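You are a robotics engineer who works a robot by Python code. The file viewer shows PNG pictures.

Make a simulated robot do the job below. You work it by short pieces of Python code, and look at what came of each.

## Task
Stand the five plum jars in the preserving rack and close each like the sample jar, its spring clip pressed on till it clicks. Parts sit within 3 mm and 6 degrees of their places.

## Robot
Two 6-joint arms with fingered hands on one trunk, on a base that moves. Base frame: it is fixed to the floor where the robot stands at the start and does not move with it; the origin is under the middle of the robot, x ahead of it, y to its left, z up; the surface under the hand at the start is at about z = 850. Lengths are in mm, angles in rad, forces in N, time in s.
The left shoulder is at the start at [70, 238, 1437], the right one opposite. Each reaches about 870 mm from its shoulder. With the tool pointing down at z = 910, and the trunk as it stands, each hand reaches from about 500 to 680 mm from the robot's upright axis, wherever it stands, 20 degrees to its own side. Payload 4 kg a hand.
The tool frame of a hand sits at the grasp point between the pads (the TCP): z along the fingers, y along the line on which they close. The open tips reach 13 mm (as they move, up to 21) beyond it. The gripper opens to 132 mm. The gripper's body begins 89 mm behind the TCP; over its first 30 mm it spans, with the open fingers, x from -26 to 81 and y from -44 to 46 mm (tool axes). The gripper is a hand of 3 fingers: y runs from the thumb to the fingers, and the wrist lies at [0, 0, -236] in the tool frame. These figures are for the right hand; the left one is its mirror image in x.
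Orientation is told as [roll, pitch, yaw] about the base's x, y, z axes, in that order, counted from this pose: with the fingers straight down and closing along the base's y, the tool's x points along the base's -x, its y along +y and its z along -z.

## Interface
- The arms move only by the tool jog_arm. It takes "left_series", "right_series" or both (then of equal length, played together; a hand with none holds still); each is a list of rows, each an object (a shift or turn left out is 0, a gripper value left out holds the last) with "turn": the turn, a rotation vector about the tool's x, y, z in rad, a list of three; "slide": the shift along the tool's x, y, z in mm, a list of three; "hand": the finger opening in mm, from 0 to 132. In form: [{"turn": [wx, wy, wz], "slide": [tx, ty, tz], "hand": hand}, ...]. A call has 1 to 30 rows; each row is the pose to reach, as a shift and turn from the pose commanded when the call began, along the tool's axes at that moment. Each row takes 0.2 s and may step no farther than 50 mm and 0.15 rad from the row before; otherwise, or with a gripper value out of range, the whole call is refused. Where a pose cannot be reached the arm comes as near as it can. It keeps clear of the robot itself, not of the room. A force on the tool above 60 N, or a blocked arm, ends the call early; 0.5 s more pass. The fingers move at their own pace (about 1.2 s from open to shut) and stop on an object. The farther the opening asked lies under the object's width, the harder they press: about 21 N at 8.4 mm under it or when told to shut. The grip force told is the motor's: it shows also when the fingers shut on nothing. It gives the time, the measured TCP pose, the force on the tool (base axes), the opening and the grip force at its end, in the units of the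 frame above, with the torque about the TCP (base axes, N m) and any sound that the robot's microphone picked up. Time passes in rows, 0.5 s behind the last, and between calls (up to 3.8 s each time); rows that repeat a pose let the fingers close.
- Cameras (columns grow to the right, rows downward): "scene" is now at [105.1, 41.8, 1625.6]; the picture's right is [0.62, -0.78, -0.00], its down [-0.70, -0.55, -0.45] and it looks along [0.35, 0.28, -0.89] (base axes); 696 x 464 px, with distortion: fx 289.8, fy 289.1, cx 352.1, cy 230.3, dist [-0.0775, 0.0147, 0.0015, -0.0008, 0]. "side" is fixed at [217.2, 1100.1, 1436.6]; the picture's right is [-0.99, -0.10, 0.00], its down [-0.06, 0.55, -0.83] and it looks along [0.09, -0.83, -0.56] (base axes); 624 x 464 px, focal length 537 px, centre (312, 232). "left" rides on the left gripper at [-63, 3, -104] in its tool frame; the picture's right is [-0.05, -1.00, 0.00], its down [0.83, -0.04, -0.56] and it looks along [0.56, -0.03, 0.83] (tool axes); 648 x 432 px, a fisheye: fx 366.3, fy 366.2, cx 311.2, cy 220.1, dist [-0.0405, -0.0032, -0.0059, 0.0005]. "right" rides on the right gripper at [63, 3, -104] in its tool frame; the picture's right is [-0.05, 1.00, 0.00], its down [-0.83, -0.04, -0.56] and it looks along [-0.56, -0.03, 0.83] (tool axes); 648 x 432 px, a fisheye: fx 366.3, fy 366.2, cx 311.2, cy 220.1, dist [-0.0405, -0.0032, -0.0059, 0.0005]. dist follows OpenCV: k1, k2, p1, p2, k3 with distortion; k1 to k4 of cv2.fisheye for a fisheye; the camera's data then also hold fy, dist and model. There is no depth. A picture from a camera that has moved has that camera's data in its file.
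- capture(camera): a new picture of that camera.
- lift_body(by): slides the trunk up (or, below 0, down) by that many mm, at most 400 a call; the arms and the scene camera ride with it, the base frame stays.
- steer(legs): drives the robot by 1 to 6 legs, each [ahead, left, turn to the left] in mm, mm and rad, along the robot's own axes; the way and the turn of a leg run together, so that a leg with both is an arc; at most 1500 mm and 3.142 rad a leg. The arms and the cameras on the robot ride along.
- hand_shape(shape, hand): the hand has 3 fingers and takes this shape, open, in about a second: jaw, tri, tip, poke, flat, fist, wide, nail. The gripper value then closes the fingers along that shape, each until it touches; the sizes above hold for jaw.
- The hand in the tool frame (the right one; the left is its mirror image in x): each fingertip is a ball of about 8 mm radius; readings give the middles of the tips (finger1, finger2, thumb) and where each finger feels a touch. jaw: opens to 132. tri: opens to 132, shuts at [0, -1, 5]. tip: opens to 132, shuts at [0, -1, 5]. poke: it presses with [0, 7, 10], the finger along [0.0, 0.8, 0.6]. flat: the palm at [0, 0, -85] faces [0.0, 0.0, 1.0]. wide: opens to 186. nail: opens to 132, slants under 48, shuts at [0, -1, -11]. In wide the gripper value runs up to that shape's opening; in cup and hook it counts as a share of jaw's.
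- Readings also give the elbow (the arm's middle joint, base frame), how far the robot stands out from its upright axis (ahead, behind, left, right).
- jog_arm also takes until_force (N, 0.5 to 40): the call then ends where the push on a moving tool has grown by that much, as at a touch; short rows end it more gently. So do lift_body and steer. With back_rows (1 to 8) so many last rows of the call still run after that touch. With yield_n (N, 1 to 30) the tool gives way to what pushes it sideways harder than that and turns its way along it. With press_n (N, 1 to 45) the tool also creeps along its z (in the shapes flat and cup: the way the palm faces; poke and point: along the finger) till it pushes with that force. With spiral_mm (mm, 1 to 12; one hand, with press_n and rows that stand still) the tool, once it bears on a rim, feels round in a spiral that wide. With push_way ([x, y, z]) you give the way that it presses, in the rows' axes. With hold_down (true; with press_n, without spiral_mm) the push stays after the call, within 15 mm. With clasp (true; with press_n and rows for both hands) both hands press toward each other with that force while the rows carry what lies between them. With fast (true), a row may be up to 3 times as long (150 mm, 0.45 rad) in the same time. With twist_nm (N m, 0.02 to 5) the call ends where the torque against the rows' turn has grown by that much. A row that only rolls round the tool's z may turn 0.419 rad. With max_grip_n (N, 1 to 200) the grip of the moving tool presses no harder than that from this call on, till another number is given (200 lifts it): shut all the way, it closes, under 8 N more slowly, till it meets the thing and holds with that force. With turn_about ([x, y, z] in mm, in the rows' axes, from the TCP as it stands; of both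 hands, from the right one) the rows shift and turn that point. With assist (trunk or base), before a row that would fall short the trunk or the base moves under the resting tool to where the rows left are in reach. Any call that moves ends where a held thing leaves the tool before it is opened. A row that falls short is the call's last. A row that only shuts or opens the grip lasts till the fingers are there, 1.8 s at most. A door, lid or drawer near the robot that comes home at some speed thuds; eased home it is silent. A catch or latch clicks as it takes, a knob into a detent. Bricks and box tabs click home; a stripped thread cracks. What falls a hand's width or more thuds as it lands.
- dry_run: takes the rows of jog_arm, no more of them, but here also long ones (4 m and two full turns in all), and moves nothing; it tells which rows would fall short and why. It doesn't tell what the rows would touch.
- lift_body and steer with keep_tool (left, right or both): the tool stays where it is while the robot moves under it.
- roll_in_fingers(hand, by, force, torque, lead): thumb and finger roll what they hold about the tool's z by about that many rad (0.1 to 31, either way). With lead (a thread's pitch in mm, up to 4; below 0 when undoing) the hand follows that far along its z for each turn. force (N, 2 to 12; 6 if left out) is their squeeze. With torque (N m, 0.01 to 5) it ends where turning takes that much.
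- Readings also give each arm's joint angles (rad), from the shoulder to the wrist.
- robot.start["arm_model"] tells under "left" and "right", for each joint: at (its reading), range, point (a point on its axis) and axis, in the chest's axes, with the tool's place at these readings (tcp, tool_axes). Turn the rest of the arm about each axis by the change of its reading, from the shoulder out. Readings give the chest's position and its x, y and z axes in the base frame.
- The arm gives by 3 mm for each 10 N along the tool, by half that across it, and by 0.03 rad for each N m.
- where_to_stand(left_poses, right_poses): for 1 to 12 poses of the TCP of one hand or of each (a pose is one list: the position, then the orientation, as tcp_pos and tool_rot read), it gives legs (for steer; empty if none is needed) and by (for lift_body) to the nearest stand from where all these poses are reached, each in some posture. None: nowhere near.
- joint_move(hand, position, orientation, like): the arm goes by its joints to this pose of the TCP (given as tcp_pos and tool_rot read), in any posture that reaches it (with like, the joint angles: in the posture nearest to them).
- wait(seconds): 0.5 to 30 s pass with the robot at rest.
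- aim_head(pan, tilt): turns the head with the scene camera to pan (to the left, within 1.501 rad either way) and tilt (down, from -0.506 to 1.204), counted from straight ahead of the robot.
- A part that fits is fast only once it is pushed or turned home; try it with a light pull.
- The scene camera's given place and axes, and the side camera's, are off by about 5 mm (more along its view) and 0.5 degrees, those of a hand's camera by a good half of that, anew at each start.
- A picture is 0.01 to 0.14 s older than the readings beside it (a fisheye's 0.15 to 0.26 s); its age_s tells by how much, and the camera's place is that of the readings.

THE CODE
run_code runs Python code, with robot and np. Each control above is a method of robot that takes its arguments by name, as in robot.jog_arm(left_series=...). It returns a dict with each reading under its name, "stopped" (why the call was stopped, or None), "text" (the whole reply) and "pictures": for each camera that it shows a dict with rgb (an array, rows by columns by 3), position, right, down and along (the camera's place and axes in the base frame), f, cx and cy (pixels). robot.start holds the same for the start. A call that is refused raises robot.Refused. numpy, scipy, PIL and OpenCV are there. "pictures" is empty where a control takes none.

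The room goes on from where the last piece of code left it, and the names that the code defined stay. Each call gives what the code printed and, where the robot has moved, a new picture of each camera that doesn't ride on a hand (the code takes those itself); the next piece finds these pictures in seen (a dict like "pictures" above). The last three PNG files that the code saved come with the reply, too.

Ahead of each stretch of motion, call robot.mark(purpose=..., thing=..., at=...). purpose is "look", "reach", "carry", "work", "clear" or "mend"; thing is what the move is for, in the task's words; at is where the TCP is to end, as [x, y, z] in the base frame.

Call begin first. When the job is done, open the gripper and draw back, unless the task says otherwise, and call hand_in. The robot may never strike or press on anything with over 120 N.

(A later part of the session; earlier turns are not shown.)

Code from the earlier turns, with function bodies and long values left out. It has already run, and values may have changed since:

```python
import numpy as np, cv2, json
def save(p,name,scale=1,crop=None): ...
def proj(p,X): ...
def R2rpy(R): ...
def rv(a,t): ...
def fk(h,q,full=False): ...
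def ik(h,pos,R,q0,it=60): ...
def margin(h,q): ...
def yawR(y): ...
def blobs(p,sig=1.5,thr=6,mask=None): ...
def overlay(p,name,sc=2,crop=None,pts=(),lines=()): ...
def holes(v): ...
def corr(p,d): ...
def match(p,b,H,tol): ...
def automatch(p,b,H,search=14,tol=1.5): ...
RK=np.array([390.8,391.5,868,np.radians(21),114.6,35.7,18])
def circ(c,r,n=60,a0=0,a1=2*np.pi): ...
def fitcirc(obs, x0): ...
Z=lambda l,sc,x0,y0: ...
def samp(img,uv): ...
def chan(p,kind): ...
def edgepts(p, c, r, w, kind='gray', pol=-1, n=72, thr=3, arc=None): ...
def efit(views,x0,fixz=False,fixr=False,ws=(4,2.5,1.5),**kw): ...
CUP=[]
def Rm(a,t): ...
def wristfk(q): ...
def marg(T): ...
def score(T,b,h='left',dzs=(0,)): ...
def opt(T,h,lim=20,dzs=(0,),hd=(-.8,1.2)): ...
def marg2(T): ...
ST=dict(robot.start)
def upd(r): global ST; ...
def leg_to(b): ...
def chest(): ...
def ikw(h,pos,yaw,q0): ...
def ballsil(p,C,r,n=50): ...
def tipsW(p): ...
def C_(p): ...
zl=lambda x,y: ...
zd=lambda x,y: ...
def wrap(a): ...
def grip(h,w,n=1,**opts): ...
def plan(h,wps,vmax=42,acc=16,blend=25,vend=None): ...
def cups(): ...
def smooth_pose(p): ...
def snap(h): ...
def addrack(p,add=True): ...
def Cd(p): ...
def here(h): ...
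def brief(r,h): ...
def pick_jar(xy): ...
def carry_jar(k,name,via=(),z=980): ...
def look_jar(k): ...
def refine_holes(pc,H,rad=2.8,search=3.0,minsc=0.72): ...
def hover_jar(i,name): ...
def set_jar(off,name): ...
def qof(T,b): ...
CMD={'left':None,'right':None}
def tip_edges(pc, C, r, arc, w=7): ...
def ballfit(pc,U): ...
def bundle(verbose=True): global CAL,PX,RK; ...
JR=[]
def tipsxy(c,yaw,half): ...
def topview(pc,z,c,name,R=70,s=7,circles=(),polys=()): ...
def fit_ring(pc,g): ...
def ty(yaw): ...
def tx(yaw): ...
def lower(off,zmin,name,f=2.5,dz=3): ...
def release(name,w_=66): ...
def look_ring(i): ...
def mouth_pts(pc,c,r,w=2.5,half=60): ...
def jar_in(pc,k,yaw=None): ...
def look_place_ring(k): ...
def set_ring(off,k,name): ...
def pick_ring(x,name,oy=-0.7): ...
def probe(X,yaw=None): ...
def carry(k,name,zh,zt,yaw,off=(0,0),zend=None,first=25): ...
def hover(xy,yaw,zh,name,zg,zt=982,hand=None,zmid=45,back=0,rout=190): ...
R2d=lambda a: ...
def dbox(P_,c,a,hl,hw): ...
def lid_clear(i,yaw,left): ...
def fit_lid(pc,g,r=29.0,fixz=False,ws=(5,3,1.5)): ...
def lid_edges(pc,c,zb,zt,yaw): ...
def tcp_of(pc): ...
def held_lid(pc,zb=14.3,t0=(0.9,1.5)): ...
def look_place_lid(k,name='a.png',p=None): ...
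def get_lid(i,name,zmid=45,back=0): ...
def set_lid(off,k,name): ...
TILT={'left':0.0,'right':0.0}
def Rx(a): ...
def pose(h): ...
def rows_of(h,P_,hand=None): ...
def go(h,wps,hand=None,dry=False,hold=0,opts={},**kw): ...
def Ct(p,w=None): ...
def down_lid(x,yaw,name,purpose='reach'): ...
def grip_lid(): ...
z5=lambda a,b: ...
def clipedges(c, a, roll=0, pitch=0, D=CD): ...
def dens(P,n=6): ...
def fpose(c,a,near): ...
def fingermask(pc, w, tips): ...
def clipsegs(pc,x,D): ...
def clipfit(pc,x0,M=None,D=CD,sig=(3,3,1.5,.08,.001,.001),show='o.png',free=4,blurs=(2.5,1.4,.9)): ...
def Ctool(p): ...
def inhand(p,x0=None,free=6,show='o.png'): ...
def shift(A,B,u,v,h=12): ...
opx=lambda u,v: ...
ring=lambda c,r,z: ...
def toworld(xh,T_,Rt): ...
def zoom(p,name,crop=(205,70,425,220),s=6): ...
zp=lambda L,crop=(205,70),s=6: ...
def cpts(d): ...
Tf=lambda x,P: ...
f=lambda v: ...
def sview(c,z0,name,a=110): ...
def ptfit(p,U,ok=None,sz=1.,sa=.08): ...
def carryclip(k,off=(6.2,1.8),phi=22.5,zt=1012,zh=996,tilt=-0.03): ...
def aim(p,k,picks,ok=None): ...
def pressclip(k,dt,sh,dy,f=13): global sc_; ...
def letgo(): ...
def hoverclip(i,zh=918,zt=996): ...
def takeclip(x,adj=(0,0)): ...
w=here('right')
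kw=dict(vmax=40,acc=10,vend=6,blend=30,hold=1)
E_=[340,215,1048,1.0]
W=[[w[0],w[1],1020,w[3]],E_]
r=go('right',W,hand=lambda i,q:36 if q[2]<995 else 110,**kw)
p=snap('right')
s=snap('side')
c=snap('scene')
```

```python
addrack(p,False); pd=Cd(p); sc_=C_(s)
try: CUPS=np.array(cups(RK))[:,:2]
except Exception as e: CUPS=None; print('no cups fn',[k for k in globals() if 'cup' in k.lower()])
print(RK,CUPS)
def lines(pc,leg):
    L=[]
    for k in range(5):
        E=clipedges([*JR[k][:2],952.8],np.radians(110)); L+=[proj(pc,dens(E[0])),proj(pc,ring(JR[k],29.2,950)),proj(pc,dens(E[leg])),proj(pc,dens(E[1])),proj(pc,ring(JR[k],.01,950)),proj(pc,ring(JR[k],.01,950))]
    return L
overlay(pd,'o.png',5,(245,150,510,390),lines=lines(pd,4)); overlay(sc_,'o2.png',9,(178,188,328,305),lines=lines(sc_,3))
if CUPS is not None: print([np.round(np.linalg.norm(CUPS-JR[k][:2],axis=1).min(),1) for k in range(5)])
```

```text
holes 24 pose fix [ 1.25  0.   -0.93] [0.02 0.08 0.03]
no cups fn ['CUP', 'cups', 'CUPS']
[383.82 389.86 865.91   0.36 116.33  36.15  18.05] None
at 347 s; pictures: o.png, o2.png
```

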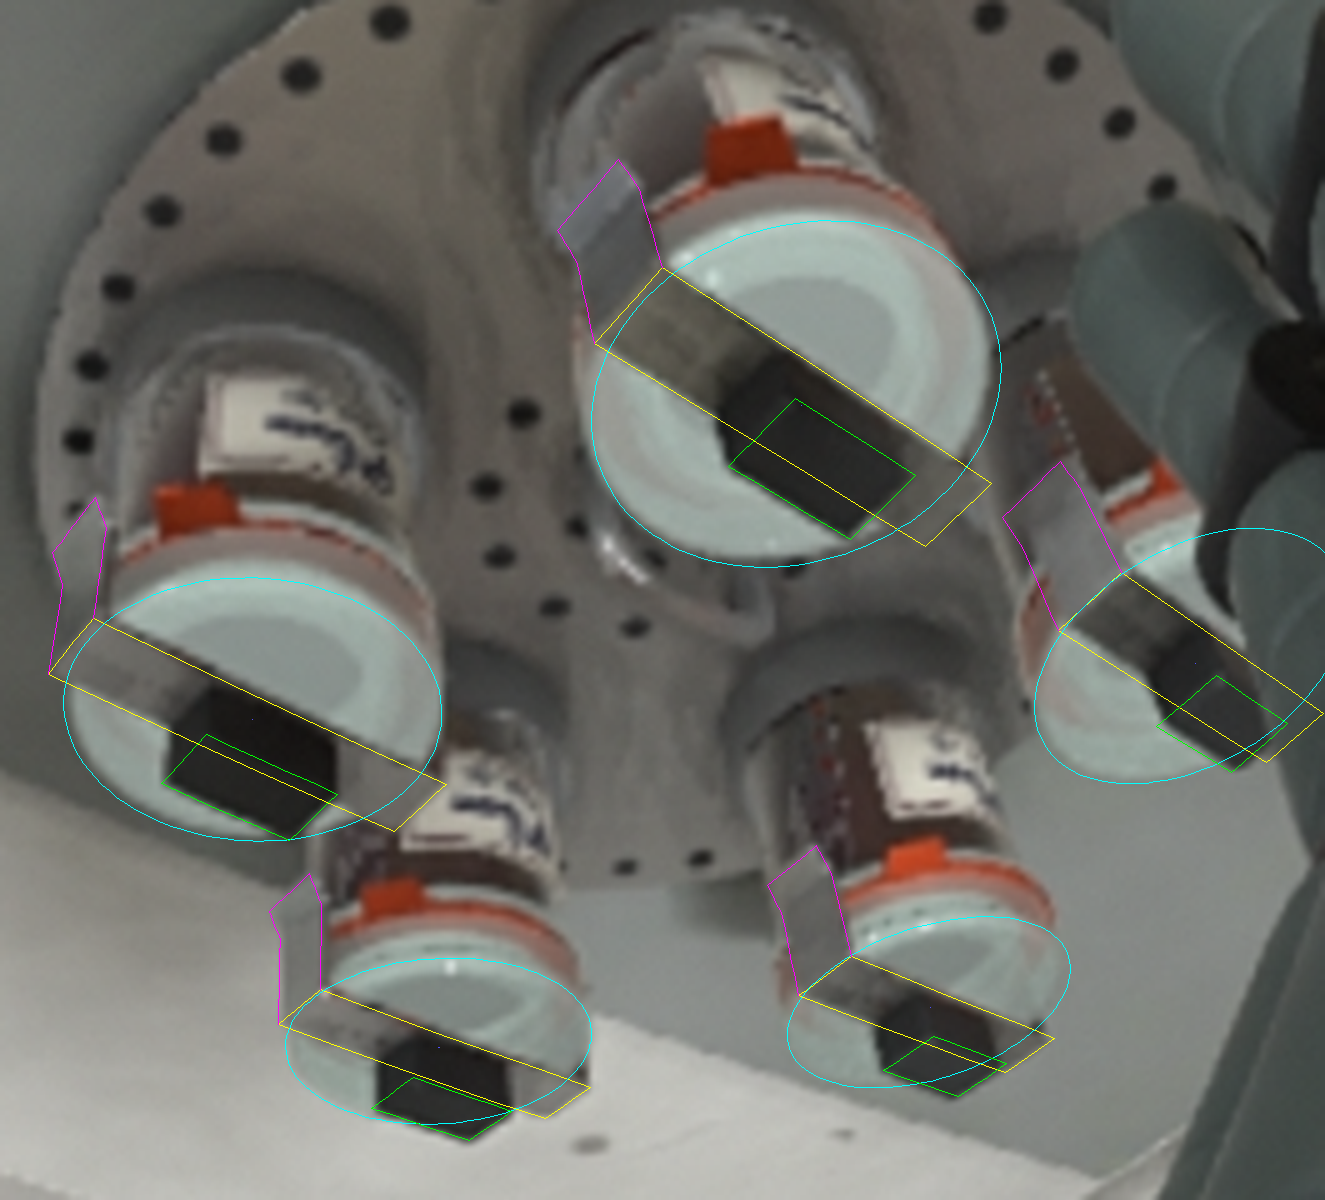

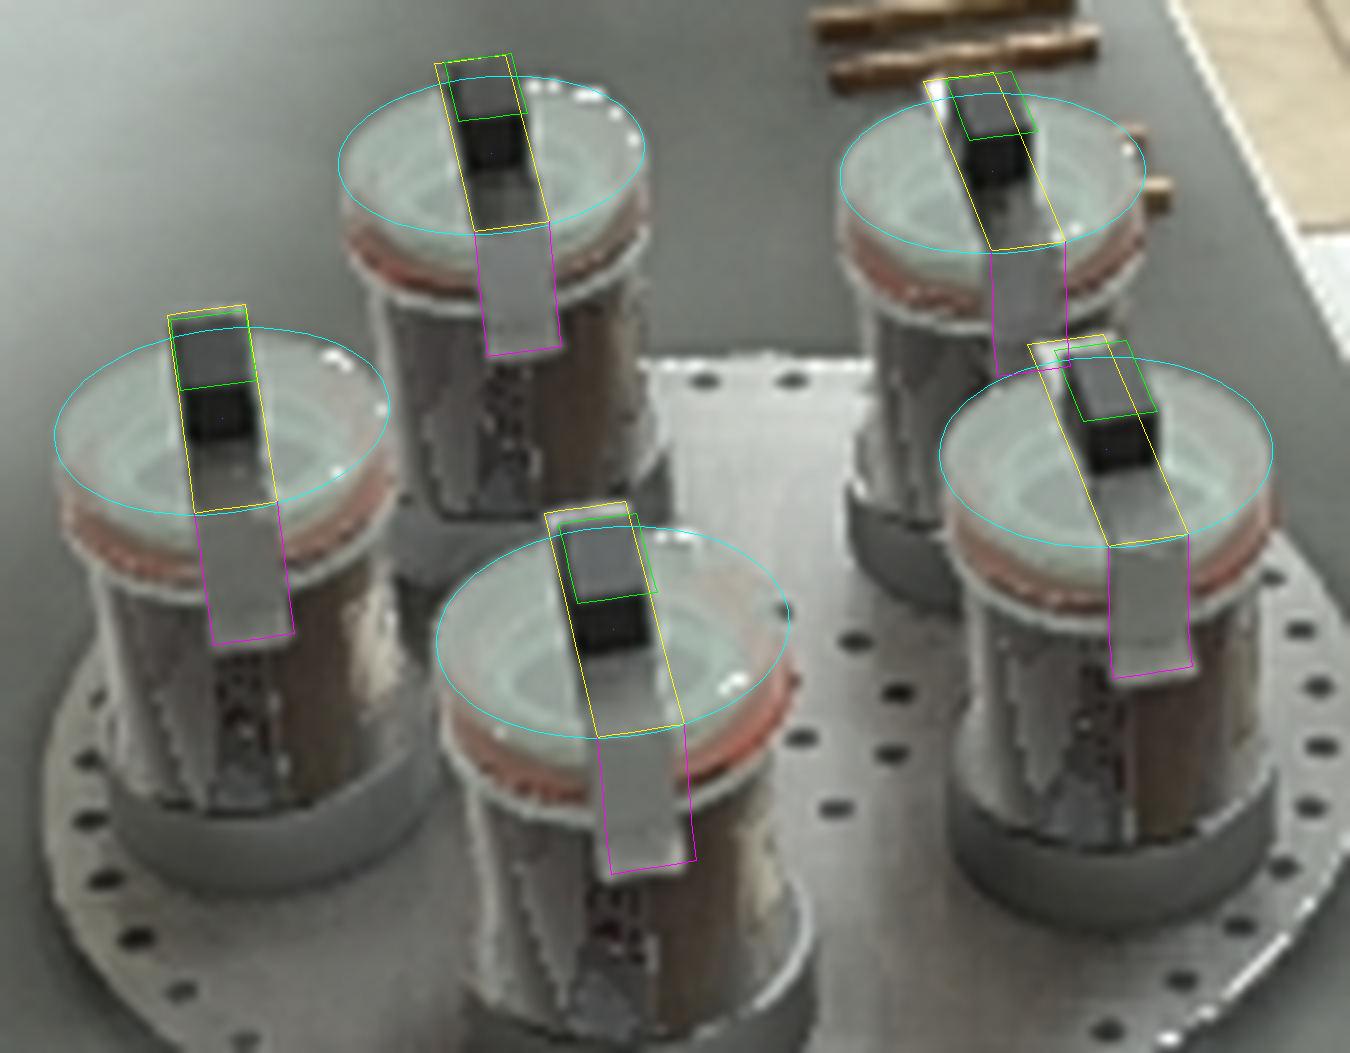

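```python
print(CUP); C2=np.array([np.array(c_)[:2] for c_ in (CUP.values() if isinstance(CUP,dict) else CUP)])
print([round(float(np.linalg.norm(C2-JR[k][:2],axis=1).min()),1) for k in range(5)])
print(ST['left_tcp_pos'],ST['left_gripper_width'],ST['right_tcp_pos'],ST['right_gripper_width'])
```

```text
[array([460.46, 419.31, 883.5 ,  29.45]), array([380.03, 472.61, 883.57,  29.4 ]), array([304.44, 412.63, 883.54,  29.34]), array([338.17, 322.21, 883.53,  29.48]), array([434.65, 326.5 , 883.6 ,  29.31])]
[1.7, 1.1, 1.5, 1.2, 1.9]
[-299.9, 566.7, 1051.4] 76.0 [342.8, 214.9, 1047.8] 109.6
at 347 s; pictures: none, as the robot has not moved
```

Request:
hand_in()

```text
Handed in.
```

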